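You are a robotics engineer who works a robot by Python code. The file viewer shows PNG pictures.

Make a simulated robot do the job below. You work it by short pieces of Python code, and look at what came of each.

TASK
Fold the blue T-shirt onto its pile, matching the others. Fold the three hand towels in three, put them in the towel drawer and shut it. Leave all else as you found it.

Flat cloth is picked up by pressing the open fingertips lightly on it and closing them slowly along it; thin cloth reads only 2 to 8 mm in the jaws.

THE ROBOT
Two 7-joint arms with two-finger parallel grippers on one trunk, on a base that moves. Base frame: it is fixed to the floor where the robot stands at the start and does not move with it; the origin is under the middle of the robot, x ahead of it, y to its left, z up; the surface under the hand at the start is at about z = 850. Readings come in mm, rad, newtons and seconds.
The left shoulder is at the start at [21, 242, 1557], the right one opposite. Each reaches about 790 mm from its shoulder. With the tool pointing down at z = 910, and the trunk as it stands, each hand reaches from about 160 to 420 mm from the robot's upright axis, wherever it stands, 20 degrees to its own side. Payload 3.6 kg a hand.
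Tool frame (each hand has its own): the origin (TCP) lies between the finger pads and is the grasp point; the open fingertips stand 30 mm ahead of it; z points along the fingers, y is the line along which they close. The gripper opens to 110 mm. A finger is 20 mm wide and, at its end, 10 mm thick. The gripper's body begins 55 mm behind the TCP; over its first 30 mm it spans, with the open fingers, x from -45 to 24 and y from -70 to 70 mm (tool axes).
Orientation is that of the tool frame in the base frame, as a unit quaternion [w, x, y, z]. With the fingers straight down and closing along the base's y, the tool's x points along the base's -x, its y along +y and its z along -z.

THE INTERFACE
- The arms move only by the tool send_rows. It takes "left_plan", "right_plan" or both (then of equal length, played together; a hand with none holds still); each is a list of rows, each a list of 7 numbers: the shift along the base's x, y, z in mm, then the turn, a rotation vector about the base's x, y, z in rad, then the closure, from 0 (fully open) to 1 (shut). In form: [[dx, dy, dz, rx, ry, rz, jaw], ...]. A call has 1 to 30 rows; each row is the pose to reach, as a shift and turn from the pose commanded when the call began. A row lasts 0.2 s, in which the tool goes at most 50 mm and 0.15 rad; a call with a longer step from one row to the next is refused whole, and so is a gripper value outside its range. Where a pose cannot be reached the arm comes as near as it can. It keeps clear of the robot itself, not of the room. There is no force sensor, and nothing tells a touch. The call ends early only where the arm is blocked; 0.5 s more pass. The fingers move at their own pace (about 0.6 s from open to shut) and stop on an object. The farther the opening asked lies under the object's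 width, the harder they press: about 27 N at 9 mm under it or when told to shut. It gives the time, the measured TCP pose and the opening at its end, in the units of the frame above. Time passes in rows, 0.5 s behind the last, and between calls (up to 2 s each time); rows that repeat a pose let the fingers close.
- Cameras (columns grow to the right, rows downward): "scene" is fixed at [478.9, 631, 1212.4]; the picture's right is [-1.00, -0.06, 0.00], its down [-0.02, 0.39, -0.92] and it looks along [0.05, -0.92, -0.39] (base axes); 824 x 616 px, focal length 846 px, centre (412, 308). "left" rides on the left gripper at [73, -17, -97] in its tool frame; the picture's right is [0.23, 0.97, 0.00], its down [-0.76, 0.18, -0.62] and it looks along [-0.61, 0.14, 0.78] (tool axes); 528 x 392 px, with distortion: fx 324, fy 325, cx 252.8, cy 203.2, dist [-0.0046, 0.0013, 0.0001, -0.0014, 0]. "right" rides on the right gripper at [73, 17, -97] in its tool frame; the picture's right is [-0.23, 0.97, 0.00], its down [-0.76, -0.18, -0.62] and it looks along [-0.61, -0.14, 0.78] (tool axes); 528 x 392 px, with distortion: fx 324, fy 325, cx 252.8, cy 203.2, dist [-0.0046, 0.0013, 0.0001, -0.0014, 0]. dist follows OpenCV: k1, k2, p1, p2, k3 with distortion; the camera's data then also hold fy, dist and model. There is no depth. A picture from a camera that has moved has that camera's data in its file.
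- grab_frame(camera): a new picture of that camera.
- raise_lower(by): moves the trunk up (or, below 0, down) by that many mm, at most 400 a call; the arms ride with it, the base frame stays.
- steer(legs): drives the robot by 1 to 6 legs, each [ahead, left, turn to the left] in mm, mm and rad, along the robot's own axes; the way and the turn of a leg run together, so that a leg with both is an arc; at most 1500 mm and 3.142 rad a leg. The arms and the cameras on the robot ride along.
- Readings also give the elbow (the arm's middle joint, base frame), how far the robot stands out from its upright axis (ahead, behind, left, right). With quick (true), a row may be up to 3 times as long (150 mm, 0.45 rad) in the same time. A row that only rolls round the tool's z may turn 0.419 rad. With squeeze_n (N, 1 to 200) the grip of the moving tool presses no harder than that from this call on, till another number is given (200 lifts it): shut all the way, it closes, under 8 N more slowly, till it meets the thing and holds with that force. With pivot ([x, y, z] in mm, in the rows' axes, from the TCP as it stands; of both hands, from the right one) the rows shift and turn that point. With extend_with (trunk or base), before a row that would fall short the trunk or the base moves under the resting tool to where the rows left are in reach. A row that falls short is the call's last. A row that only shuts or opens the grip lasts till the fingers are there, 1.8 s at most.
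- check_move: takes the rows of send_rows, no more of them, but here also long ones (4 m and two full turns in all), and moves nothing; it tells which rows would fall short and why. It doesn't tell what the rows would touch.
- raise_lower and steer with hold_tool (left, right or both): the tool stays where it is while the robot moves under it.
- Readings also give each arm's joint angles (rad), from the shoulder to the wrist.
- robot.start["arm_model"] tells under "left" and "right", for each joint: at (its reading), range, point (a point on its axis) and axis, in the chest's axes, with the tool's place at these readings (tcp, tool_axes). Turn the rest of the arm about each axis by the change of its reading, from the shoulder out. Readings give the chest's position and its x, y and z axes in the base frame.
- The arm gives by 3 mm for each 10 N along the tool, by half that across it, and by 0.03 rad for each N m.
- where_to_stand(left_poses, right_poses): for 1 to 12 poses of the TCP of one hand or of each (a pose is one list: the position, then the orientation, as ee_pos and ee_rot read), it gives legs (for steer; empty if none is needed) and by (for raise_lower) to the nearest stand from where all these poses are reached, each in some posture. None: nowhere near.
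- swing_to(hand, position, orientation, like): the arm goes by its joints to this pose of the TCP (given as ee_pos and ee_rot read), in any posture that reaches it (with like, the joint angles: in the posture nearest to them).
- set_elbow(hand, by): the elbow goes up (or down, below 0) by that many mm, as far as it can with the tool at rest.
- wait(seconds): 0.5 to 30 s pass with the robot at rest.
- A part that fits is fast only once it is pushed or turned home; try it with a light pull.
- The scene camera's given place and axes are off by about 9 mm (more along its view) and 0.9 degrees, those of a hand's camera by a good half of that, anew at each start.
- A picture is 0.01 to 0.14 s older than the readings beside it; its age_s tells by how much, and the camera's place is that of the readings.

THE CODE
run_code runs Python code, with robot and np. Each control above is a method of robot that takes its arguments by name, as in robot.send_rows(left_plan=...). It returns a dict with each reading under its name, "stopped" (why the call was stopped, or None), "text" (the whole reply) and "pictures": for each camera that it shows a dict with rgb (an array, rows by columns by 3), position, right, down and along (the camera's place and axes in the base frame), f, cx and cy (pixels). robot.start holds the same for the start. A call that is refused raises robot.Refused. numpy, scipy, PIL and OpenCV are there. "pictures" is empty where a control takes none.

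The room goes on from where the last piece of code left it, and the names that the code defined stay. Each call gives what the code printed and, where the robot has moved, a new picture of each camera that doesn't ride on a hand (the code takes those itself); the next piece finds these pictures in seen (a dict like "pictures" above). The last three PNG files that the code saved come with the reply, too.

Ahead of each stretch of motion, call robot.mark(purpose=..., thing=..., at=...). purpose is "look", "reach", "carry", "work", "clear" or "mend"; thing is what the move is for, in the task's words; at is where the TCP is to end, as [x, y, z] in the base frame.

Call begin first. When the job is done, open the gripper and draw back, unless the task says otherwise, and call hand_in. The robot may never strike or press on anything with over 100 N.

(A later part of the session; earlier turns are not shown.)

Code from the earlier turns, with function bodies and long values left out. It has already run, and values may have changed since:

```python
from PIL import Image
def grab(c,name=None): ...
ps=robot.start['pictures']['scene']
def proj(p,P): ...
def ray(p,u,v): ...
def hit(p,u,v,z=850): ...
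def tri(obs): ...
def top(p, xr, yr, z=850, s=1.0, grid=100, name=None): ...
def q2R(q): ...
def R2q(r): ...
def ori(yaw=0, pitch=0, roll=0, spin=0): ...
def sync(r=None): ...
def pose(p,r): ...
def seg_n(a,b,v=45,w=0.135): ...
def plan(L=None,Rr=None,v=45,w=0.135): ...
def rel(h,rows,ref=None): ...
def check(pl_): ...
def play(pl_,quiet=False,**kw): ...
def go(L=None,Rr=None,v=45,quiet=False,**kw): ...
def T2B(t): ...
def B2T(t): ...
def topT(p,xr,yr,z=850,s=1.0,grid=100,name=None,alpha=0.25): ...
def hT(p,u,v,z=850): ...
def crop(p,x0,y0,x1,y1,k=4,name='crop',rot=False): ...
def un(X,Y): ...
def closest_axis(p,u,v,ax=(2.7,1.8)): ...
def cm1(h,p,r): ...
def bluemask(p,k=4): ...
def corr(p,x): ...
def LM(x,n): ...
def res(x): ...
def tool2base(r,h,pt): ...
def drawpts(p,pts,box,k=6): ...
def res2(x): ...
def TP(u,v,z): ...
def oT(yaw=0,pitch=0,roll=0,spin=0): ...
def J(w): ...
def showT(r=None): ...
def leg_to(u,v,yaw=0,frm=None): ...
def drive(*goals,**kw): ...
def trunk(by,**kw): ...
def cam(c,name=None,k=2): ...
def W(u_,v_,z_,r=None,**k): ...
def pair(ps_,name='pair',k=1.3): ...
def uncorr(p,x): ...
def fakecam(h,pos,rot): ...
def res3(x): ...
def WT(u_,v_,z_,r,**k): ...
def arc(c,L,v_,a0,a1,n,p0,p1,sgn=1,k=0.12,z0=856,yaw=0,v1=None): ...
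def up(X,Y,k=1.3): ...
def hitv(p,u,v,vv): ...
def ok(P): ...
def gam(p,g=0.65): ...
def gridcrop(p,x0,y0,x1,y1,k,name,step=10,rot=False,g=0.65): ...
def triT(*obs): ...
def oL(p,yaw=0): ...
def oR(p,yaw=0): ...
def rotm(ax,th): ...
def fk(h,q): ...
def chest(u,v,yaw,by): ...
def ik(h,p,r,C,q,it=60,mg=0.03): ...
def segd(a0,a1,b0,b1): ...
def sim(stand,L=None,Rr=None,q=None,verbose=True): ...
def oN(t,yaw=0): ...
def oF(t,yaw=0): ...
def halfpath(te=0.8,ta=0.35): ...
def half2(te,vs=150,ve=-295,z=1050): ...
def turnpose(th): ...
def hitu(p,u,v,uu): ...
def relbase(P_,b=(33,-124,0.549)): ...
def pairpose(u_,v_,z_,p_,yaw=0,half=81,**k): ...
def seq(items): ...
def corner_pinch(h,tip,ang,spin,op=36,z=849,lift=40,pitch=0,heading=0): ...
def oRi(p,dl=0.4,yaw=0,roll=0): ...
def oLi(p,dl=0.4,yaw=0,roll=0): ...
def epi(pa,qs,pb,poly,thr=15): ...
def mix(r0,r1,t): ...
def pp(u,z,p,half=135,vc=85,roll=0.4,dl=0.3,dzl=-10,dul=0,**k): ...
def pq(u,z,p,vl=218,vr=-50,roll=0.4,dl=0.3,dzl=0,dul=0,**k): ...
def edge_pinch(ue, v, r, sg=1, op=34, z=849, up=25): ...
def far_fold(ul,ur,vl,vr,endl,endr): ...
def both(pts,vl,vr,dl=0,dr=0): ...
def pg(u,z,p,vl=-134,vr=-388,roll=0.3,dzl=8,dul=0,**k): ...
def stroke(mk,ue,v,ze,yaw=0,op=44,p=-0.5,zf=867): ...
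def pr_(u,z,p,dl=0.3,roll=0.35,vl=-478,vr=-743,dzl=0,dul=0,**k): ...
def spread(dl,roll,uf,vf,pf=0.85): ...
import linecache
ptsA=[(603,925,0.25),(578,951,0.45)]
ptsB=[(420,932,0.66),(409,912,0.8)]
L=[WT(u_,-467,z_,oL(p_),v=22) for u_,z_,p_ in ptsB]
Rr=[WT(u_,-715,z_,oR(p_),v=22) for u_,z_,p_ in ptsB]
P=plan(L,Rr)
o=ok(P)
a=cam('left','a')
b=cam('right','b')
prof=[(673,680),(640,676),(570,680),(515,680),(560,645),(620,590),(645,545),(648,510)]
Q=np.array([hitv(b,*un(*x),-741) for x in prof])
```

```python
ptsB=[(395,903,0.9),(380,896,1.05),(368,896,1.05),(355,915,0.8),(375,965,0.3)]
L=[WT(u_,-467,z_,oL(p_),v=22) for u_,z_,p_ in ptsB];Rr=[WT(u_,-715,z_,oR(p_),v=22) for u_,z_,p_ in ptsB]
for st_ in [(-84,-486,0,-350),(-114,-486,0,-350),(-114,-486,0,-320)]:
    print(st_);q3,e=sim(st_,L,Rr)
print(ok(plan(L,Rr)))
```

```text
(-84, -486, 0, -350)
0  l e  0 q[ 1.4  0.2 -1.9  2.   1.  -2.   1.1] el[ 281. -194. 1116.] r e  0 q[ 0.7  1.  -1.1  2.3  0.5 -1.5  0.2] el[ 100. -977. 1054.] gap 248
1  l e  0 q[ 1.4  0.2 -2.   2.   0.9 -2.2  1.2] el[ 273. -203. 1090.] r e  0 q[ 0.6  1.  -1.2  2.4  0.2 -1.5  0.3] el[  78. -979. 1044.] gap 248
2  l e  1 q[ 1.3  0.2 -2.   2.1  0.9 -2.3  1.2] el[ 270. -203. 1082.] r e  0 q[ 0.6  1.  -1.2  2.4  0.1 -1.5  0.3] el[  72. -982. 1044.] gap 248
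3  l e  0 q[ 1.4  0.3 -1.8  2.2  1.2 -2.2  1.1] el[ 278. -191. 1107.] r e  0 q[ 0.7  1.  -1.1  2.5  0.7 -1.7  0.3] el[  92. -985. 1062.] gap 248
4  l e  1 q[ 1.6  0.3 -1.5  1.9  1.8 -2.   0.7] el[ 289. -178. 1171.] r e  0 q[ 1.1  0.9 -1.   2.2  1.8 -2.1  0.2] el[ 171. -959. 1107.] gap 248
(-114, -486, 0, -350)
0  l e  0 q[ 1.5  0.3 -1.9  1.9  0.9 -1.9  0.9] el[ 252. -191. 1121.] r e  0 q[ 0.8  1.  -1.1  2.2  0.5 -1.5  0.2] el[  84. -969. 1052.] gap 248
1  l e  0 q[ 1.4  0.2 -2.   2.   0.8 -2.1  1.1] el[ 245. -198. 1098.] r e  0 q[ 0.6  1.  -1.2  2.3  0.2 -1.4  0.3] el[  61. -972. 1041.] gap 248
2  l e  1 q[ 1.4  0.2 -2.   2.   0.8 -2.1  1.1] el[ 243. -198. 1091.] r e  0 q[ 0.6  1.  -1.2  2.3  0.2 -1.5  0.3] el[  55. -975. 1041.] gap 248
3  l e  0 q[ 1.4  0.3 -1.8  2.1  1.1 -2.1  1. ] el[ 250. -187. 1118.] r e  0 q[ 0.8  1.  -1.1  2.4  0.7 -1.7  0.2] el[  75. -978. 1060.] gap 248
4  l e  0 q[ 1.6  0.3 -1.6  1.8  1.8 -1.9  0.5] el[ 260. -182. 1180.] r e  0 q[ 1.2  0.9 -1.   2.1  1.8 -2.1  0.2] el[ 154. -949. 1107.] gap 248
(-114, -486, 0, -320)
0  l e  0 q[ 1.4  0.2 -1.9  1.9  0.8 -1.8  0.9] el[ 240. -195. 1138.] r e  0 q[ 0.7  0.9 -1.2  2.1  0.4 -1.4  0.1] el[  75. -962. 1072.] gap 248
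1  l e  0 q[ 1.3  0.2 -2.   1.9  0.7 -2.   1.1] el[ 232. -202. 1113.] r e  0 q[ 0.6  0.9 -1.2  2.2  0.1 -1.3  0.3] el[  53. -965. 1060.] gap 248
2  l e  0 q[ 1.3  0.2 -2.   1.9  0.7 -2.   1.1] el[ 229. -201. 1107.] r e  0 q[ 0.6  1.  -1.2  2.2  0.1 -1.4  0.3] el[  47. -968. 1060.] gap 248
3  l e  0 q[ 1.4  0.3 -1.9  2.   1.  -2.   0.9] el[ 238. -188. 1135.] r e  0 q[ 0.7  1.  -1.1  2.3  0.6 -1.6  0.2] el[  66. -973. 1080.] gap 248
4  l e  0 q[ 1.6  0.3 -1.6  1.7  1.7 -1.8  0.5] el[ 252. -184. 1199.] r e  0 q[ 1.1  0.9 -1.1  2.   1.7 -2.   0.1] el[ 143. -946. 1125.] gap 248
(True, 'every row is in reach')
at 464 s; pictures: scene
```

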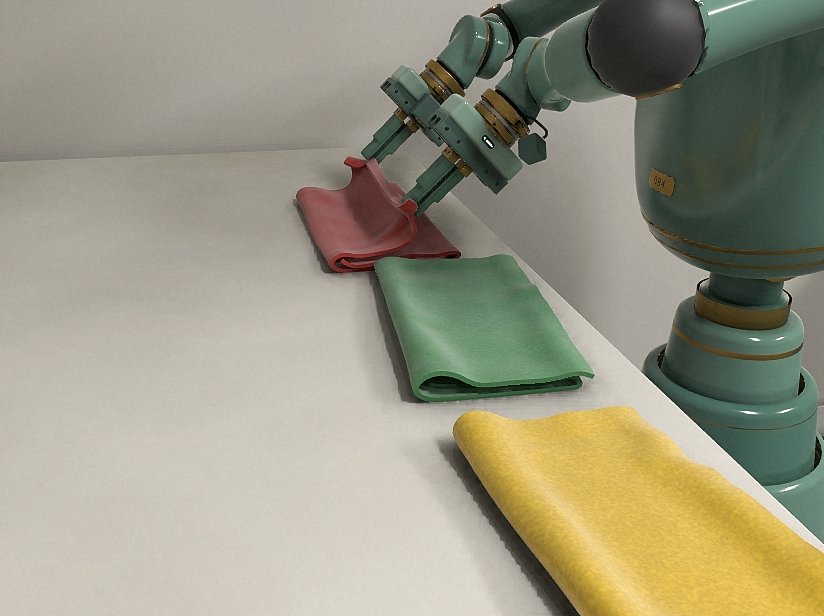

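```python
P=plan(L[:2],Rr[:2]);play(P)
a=cam('left','a'); b=cam('right','b')
```

```text
t 465.2 stopped None | baseT [ -84. -486.] 0.0 chestT [ -34. -489. 1209.] bow 0.129
   left [ 353.1 -467.1  911.4] w 2.9 elbow [ 270. -202. 1086.] [ 1.34  0.23 -1.97  2.05  0.86 -2.24  1.2 ]
   right [ 353.3 -714.6  911.7] w 4.3 elbow [  79. -980. 1043.] [ 0.6   1.01 -1.2   2.35  0.16 -1.51  0.32]
at 465 s; pictures: scene, a.png, b.png
```

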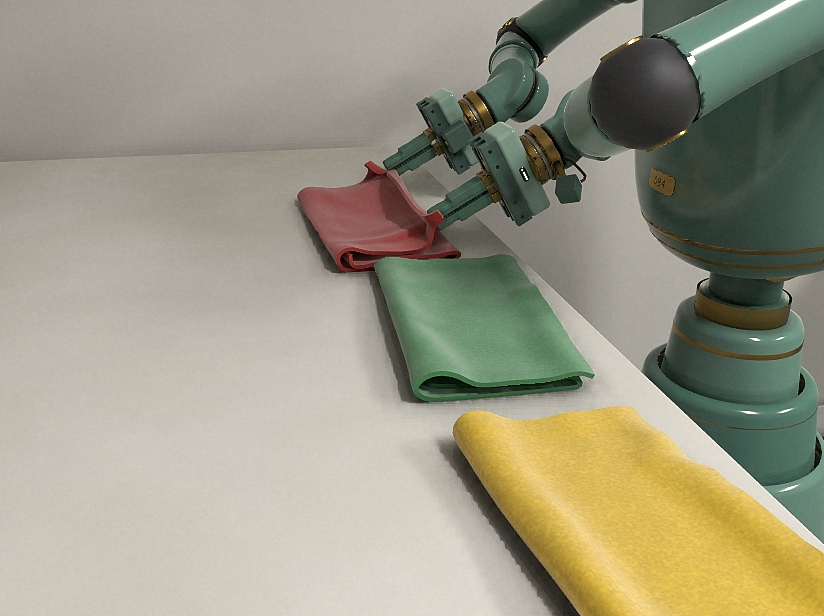

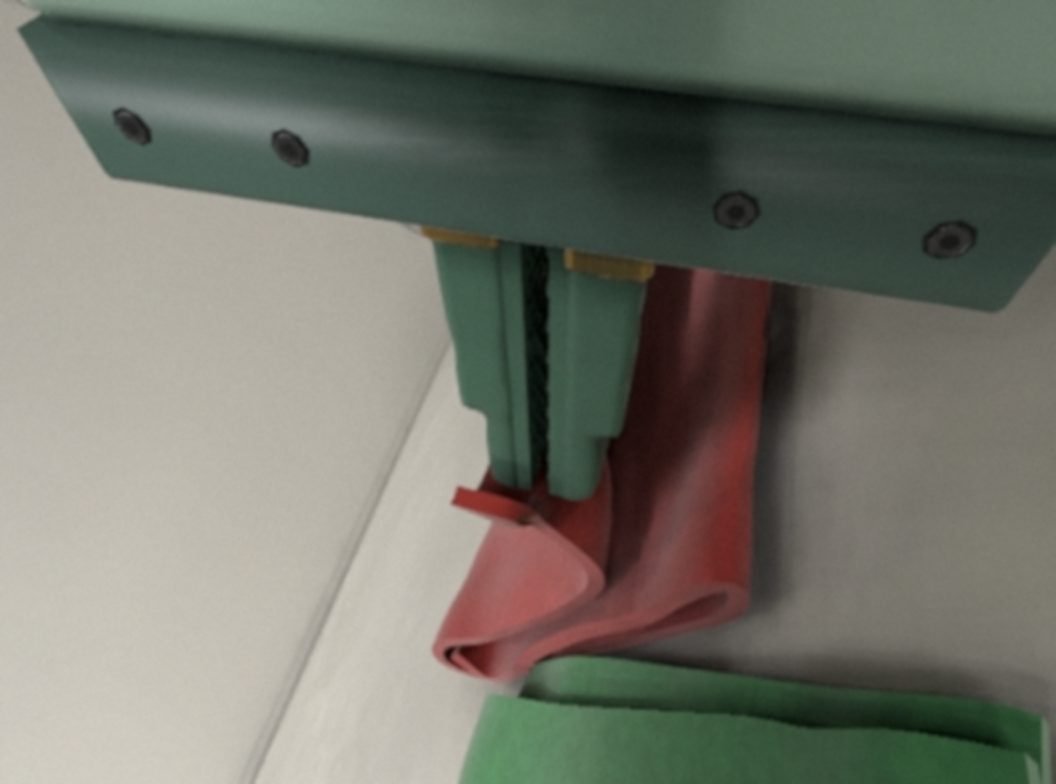

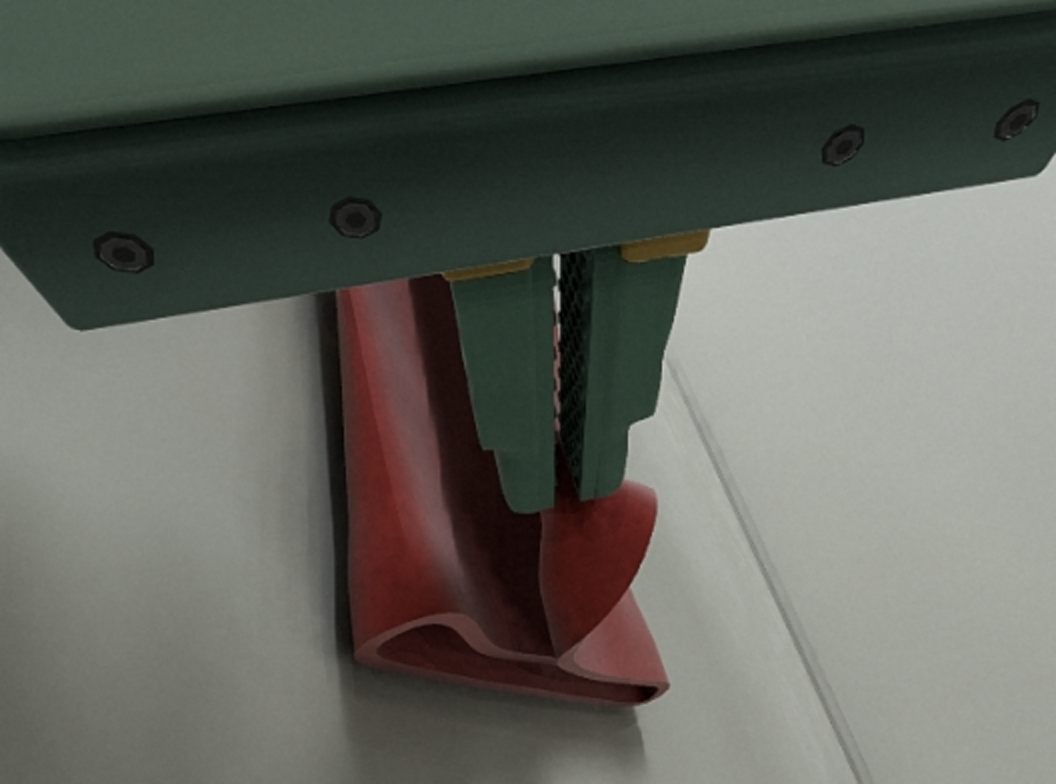

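```python
C=[(372,895,1.05,dict(v=8)),(366,895,1.05,dict(j=J(22),n=2)),(348,903,0.95,dict(j=J(30),v=12)),(352,930,0.65,dict(j=J(40),v=20)),(385,965,0.2,dict(j=J(44),v=28))]
L=[WT(u_,-467,z_,oL(p_),**k) for u_,z_,p_,k in C];Rr=[WT(u_,-715,z_,oR(p_),**k) for u_,z_,p_,k in C]
P=plan(L,Rr);o=ok(P);print(o)
if o[0]:
    robot.mark(purpose='clear',thing='red hand towel',at=[float(x) for x in Rr[-1]['p']])
    play(P)
    a=cam('left','a'); b=cam('right','b')
```

```text
(True, 'every row is in reach')
t 468.7 stopped None | baseT [ -84. -486.] 0.0 chestT [ -34. -489. 1208.] bow 0.129
   left [ 378.9 -466.8  994.6] w 43.9 elbow [ 288. -183. 1154.] [ 1.52  0.3  -1.44  1.8   1.91 -2.05  0.58]
   right [ 378.7 -715.4  994.4] w 43.9 elbow [ 186. -951. 1113.] [ 1.2   0.86 -1.04  2.07  1.91 -2.15  0.24]
at 469 s; pictures: scene, a.png, b.png
```

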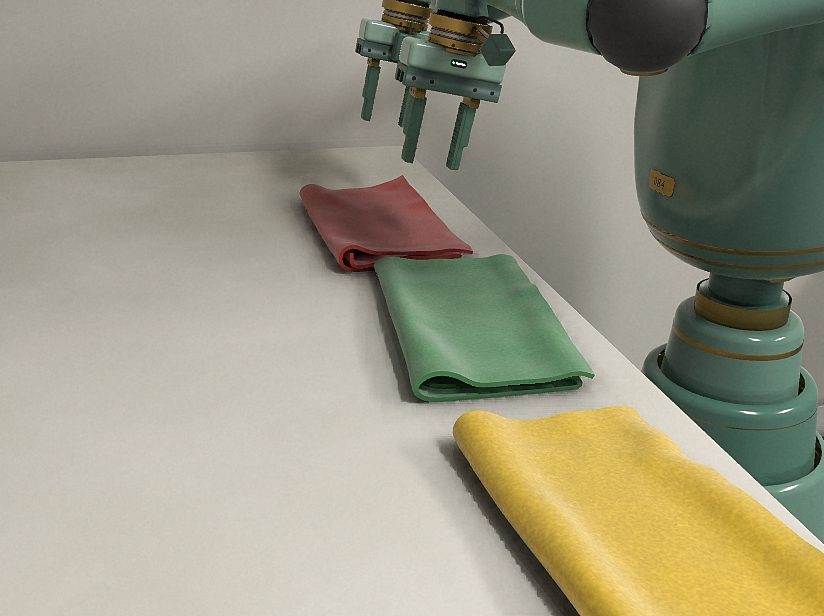

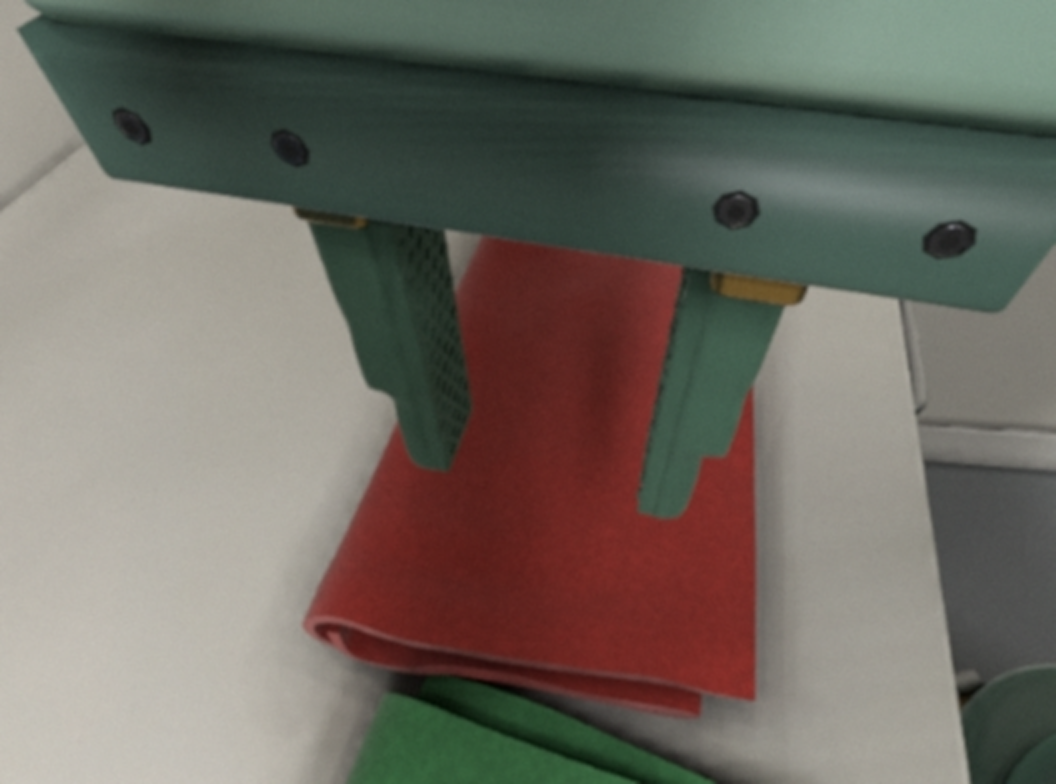

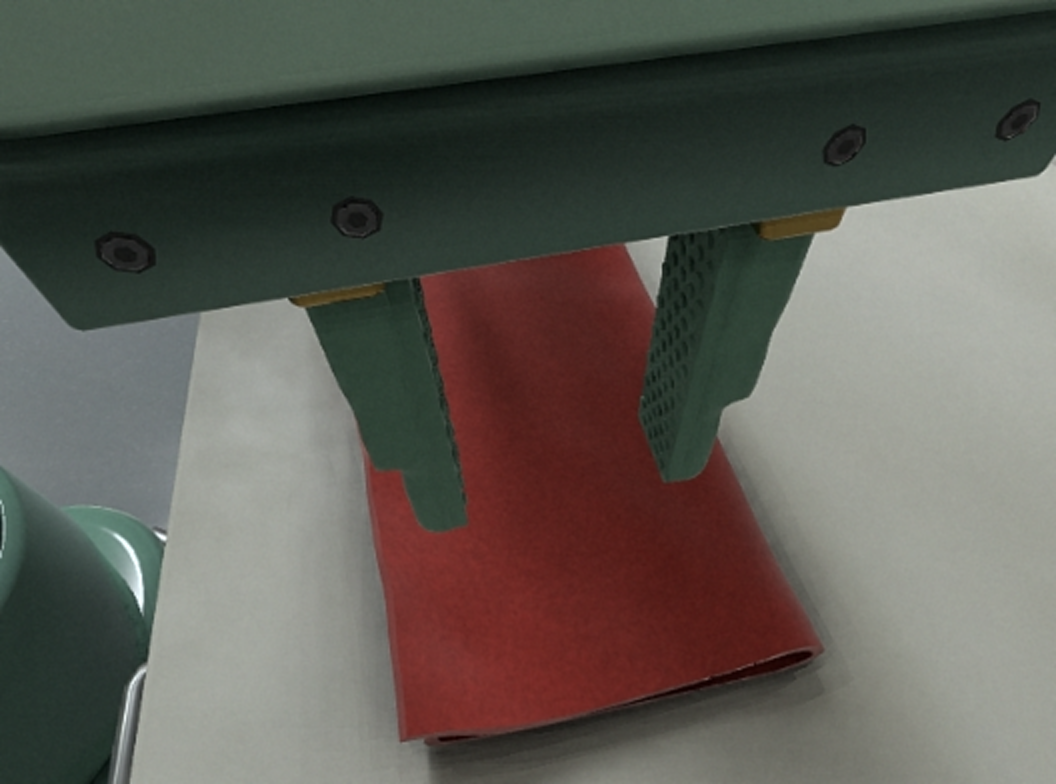

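```python
print('L: far fold',hitv(a,*un(305,625),-443),'near fold',hT(a,*un(700,712),856),'flap corner',hT(a,*un(755,698),872))
print('R: far fold',hT(b,*un(822,652),863),'near fold',hT(b,*un(425,742),858),'flap corner',hT(b,*un(400,741),875))
print('table edge L',hT(a,*un(900,300),850),hT(a,*un(968,780),850),'R',hT(b,*un(202,315),850),hT(b,*un(133,780),850))
s=cam('scene');topT(s,(250,600),(-850,300),z=865,s=1.0,grid=50,name='t')
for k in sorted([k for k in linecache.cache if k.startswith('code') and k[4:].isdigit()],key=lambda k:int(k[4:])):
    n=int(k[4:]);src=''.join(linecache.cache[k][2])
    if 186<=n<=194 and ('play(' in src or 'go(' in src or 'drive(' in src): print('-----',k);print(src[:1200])
```

```text
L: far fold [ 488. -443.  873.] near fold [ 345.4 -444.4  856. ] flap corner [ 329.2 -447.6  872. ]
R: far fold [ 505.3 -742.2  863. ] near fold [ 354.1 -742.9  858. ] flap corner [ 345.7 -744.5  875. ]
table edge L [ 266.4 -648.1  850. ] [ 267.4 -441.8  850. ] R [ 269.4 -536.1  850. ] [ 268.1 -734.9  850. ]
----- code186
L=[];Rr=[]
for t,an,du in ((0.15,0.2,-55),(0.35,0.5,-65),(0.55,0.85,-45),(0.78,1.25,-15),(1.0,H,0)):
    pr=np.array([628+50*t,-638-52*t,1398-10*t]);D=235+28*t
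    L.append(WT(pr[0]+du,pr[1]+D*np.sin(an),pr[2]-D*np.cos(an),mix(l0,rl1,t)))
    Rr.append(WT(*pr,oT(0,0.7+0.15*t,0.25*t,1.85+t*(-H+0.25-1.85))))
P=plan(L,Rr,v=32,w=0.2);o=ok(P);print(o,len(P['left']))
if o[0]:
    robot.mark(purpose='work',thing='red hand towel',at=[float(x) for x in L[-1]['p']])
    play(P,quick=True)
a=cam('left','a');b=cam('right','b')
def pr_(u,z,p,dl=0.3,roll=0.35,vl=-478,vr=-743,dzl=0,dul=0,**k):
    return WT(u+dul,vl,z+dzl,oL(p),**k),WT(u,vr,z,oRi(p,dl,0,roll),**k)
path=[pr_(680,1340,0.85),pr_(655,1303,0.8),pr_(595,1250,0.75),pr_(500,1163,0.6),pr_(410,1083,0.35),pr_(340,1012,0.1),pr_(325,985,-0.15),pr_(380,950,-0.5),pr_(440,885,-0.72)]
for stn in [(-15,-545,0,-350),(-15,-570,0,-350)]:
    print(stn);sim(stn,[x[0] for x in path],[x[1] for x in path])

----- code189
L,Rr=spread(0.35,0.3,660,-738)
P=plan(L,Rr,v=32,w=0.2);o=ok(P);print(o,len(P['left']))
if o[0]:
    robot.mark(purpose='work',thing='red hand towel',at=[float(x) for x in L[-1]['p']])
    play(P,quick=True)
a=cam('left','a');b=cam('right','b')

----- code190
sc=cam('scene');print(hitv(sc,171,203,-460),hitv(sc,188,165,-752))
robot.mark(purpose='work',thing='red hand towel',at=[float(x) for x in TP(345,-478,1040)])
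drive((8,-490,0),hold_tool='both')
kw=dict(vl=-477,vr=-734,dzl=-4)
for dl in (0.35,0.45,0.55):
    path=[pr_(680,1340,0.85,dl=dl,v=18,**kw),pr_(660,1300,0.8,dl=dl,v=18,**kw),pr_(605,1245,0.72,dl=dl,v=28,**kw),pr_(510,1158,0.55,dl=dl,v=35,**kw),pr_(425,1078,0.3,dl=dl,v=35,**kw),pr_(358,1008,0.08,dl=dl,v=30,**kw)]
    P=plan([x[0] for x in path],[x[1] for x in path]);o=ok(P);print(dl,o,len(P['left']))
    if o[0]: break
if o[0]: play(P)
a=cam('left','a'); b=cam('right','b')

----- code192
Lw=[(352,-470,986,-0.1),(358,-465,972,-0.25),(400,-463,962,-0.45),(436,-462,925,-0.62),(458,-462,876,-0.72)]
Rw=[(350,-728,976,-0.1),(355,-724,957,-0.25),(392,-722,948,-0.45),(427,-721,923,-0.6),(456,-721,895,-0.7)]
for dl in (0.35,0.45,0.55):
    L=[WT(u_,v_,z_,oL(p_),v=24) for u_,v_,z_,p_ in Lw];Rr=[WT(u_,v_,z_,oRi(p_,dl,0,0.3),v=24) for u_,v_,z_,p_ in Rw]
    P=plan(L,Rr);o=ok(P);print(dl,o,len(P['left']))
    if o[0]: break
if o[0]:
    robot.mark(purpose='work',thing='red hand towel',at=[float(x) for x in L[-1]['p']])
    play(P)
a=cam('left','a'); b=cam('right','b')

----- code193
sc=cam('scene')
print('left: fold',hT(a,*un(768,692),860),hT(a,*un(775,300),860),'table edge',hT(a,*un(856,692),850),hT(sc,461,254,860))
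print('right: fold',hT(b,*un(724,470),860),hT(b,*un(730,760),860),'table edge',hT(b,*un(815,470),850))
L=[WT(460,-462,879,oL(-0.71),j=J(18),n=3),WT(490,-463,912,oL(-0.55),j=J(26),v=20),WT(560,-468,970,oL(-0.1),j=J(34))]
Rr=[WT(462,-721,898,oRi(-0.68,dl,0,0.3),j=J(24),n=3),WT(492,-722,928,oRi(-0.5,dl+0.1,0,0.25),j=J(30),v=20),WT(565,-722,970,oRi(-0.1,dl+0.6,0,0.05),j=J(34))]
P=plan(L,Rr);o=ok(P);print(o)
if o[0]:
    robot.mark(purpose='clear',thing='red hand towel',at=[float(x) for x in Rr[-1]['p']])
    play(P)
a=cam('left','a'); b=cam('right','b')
at 469 s; pictures: t.png
```

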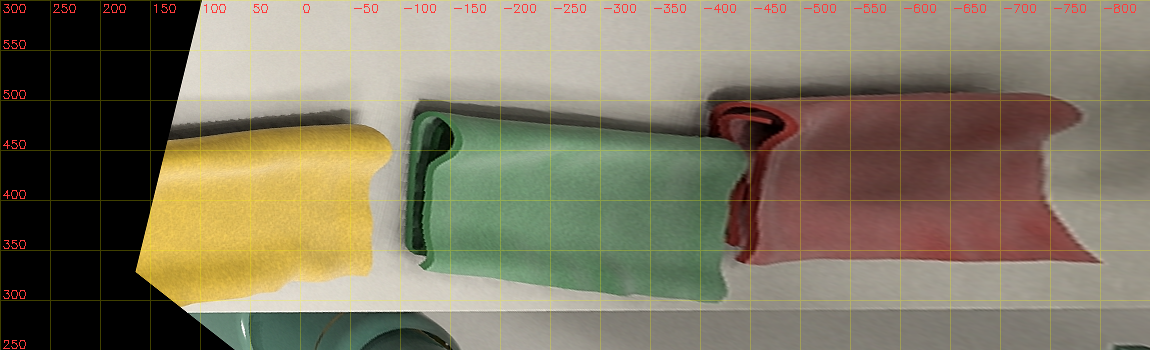

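```python
L=[WT(425,-482,885,oL(0),v=32),WT(425,-482,856,oL(0),v=12),WT(375,-488,856,oL(0),v=14)]
Rr=[WT(432,-704,885,oR(0),v=32),WT(432,-704,856,oR(0),v=12),WT(379,-710,856,oR(0),v=14)]
P=plan(L,Rr);o=ok(P);print(o)
if o[0]:
    robot.mark(purpose='carry',thing='red hand towel',at=[float(x) for x in TP(308,-719,886)])
    play(P)
    a=cam('left','a'); b=cam('right','b')
```

```text
(True, 'every row is in reach')
t 471.4 stopped None | baseT [ -84. -486.] 0.0 chestT [ -35. -489. 1210.] bow 0.128
   left [ 375.6 -487.3  888.6] w 43.7 elbow [ 273. -216. 1088.] [ 1.3   0.19 -1.46  1.52  1.79 -1.92  0.35]
   right [ 379.6 -709.2  888.1] w 43.9 elbow [ 184. -923. 1061.] [ 1.01  0.74 -1.07  1.82  1.79 -2.06  0.05]
at 471 s; pictures: scene, a.png, b.png
```

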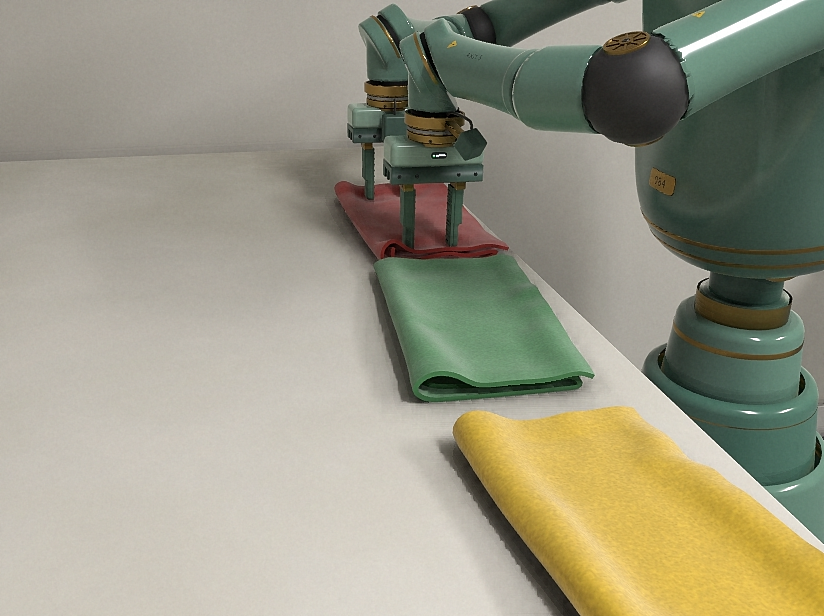

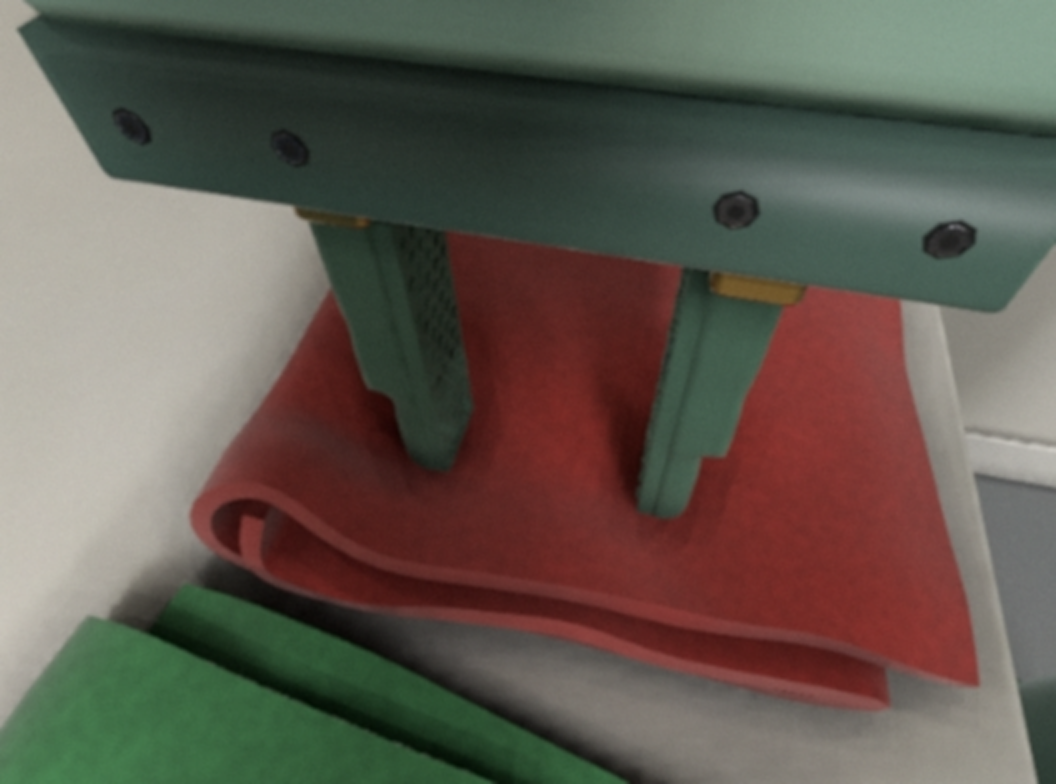

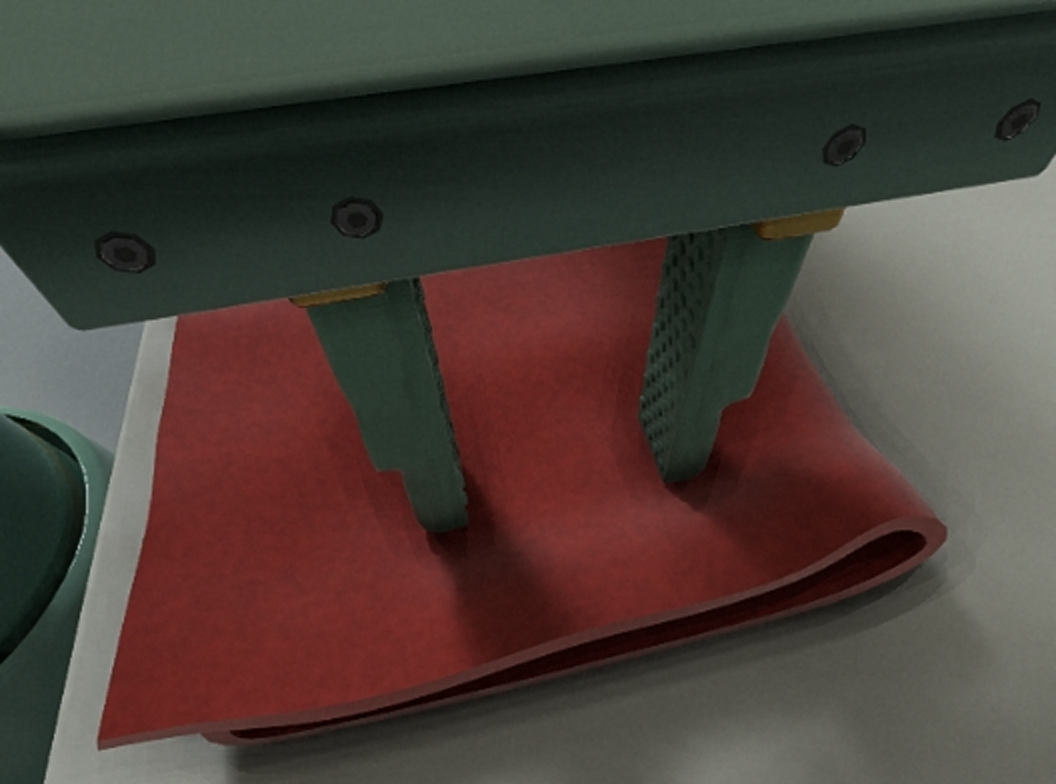

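```python
print('L: far fold',hitv(a,*un(192,515),-450),'near fold',hT(a,*un(888,703),855),'flap corner',hitv(a,*un(979,684),-453))
print('R: far fold',hitv(b,*un(946,532),-748),'near fold',hitv(b,*un(200,735),-749),'flap corner',hitv(b,*un(99,746),-750))
```

```text
L: far fold [ 437. -450.  875.] near fold [ 296.9 -451.9  855. ] flap corner [ 289. -453.  873.]
R: far fold [ 446. -748.  879.] near fold [ 305. -749.  869.] flap corner [ 294. -750.  880.]
at 471 s; pictures: none, as the robot has not moved
```

```python
L=[WT(309,-496,856,oL(0),v=14),WT(309,-496,885,oL(0),v=15),WT(290,-490,935,oL(0.25),v=30)]
Rr=[WT(310,-718,856,oR(0),v=14),WT(310,-718,885,oR(0),v=15),WT(290,-730,935,oR(0.25),v=30)]
P=plan(L[:1],Rr[:1]);o=ok(plan(L,Rr));print(o)
if o[0]:
    play(P,quiet=True)
    robot.mark(purpose='clear',thing='red hand towel',at=[float(x) for x in Rr[-1]['p']])
    play(plan(L[1:],Rr[1:]))
    a=cam('left','a'); b=cam('right','b')
```

```text
(True, 'every row is in reach')
t 474.1 stopped None | baseT [ -84. -486.] 0.002 chestT [ -34. -489. 1208.] bow 0.129
   left [ 281.6 -489.5  964.1] w 43.9 elbow [ 289. -205. 1146.] [ 1.51  0.23 -1.6   2.09  1.81 -2.05  0.97]
   right [ 281.7 -730.1  964.9] w 43.9 elbow [ 122. -993. 1106.] [ 0.98  1.08 -1.02  2.46  1.74 -2.06  0.36]
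at 474 s; pictures: scene, a.png, b.png
```

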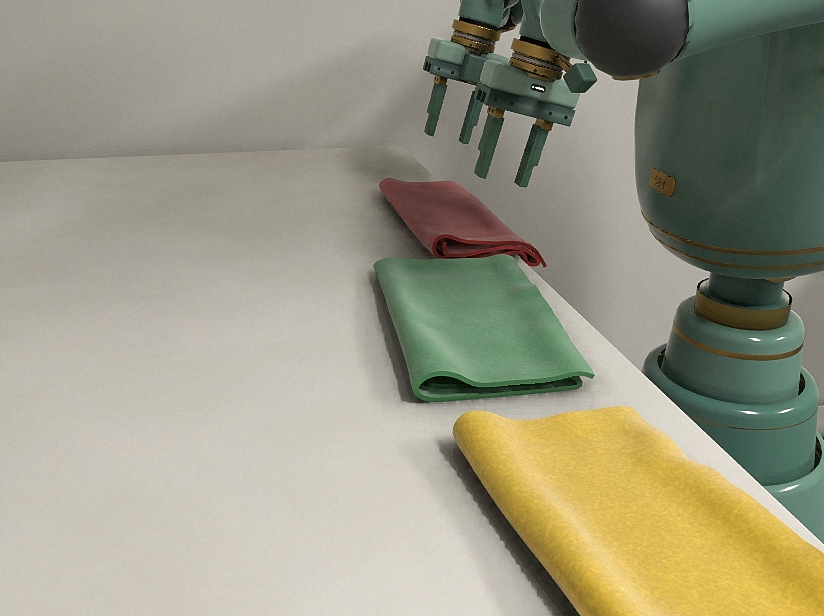

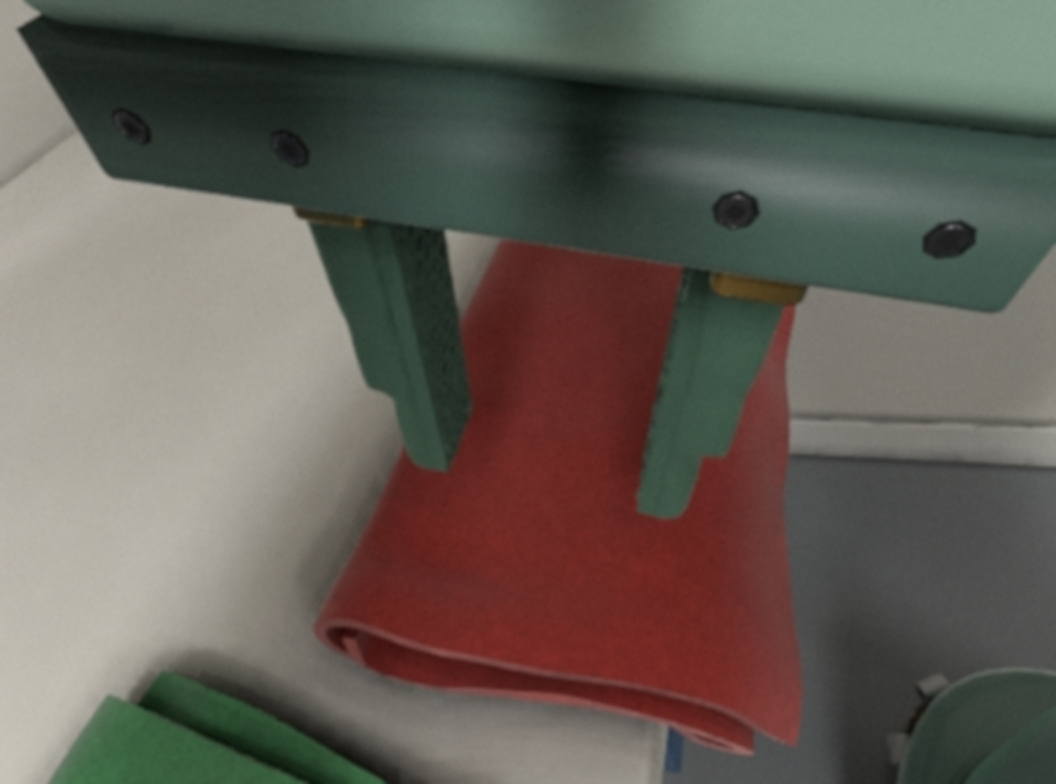

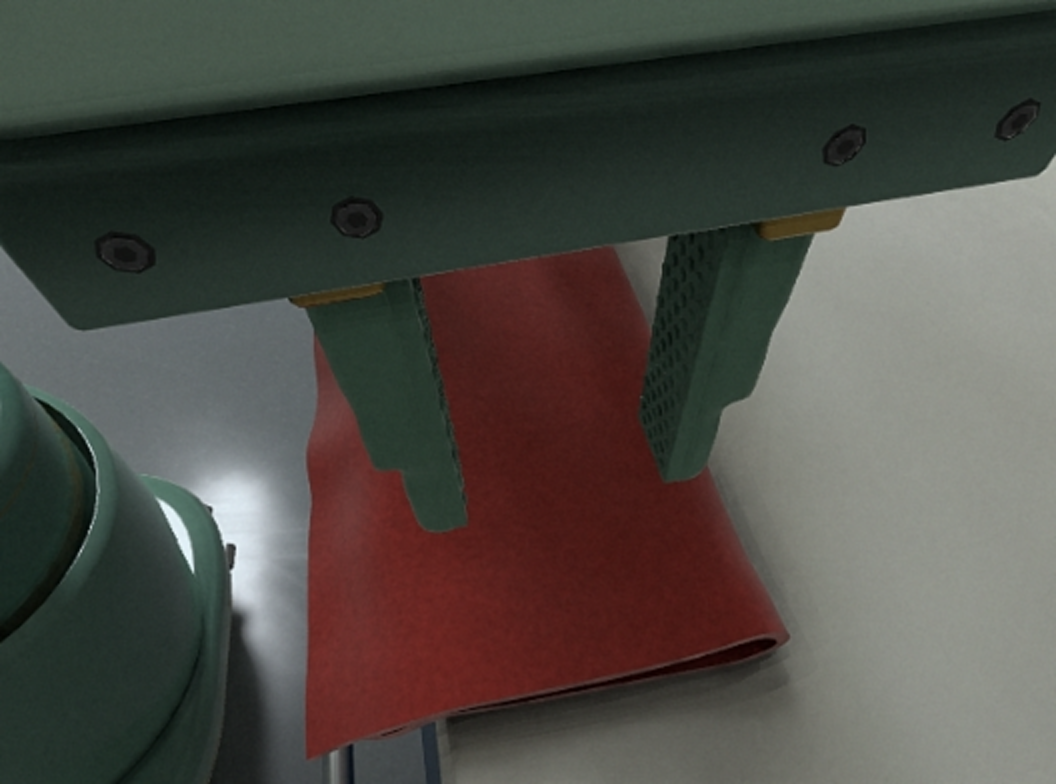

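```python
pics={k:v for k,v in list(globals().items()) if isinstance(v,dict) and 'rgb' in v and 'position' in v}
for c,p_ in robot.start['pictures'].items(): pics['start_'+c]=p_
G=np.array([[u_,v_,0] for u_ in range(-900,-300,50) for v_ in range(-1000,0,50)],float)
for k,p_ in pics.items():
    try:
        uv=proj(p_,T2B(G));h_,w_=p_['rgb'].shape[:2]
        m=np.isfinite(uv).all(-1)&(uv[:,0]>0)&(uv[:,0]<w_)&(uv[:,1]>0)&(uv[:,1]<h_)
        print(k,m.mean().round(2),end='; ')
    except Exception as e: print(k,'err',end='; ')
ia=topT(a,(-1000,300),(-1200,300),z=0,s=0.5,grid=100,name='ta');ib=topT(b,(-1000,300),(-1200,600),z=0,s=0.5,grid=100,name='tb')
```

```text
ps 0.2; pl1 0.0; pr1 0.0; pl2 0.0; pr2 0.0; p 0.0; a 0.0; cl 0.0; cl1 0.0; cl2 0.0; cr 0.0; cr1 0.0; cr2 0.0; b 0.0; sc 0.23; a2 0.0; b2 0.0; la 0.0; ra 0.0; lb 0.0; rb 0.0; a0 0.0; b0 0.0; s 0.23; a_p 0.0; start_scene 0.2; start_right 0.0; start_left 0.0;
at 474 s; pictures: ta.png, tb.png
```

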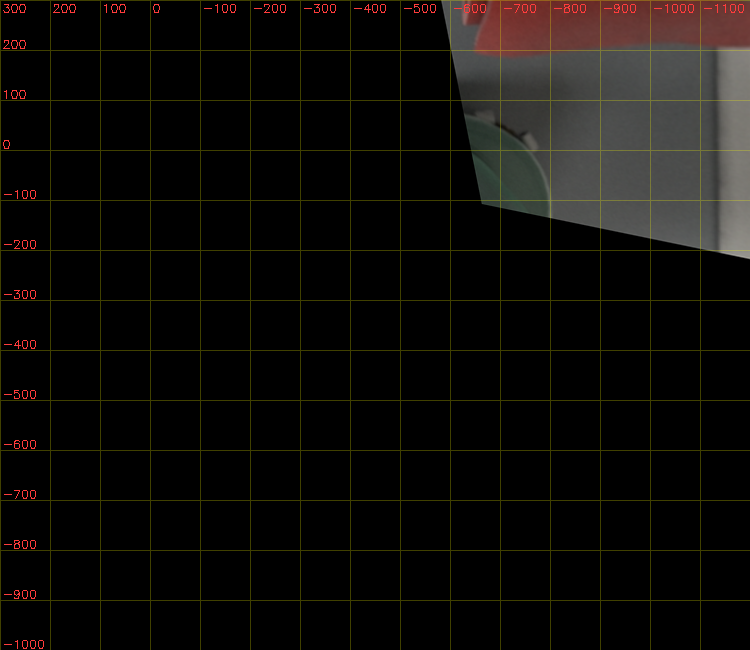

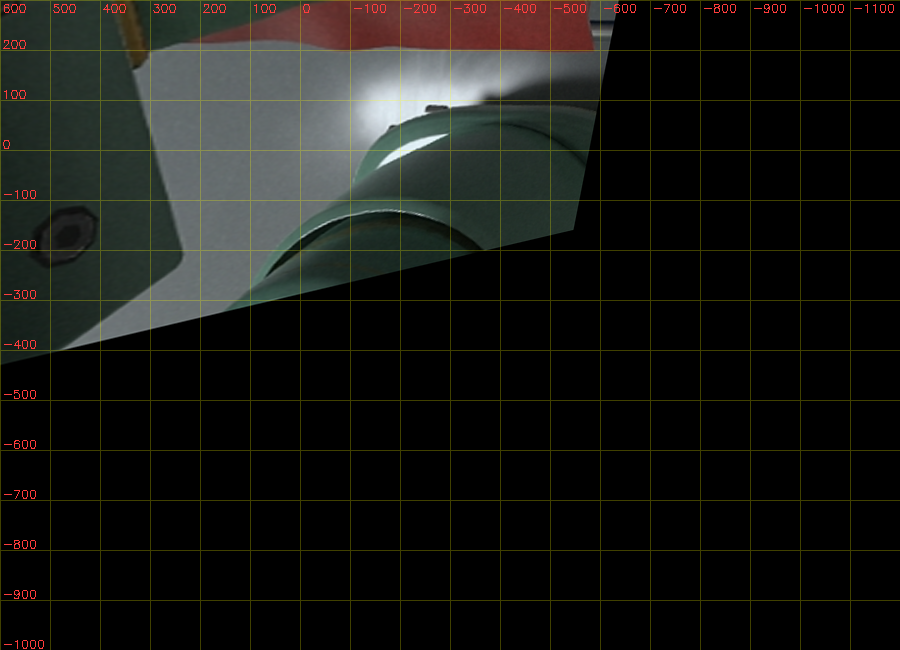

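```python
p0_=robot.start['pictures']['scene'];Image.fromarray(p0_['rgb']).save('s0.png')
print(B2T(np.array([0,0,0.])))
topT(ps,(-1000,300),(-1400,300),z=0,s=0.5,grid=100,name='ta')
```

```text
[0. 0. 0.]
at 474 s; pictures: s0.png, ta.png
```

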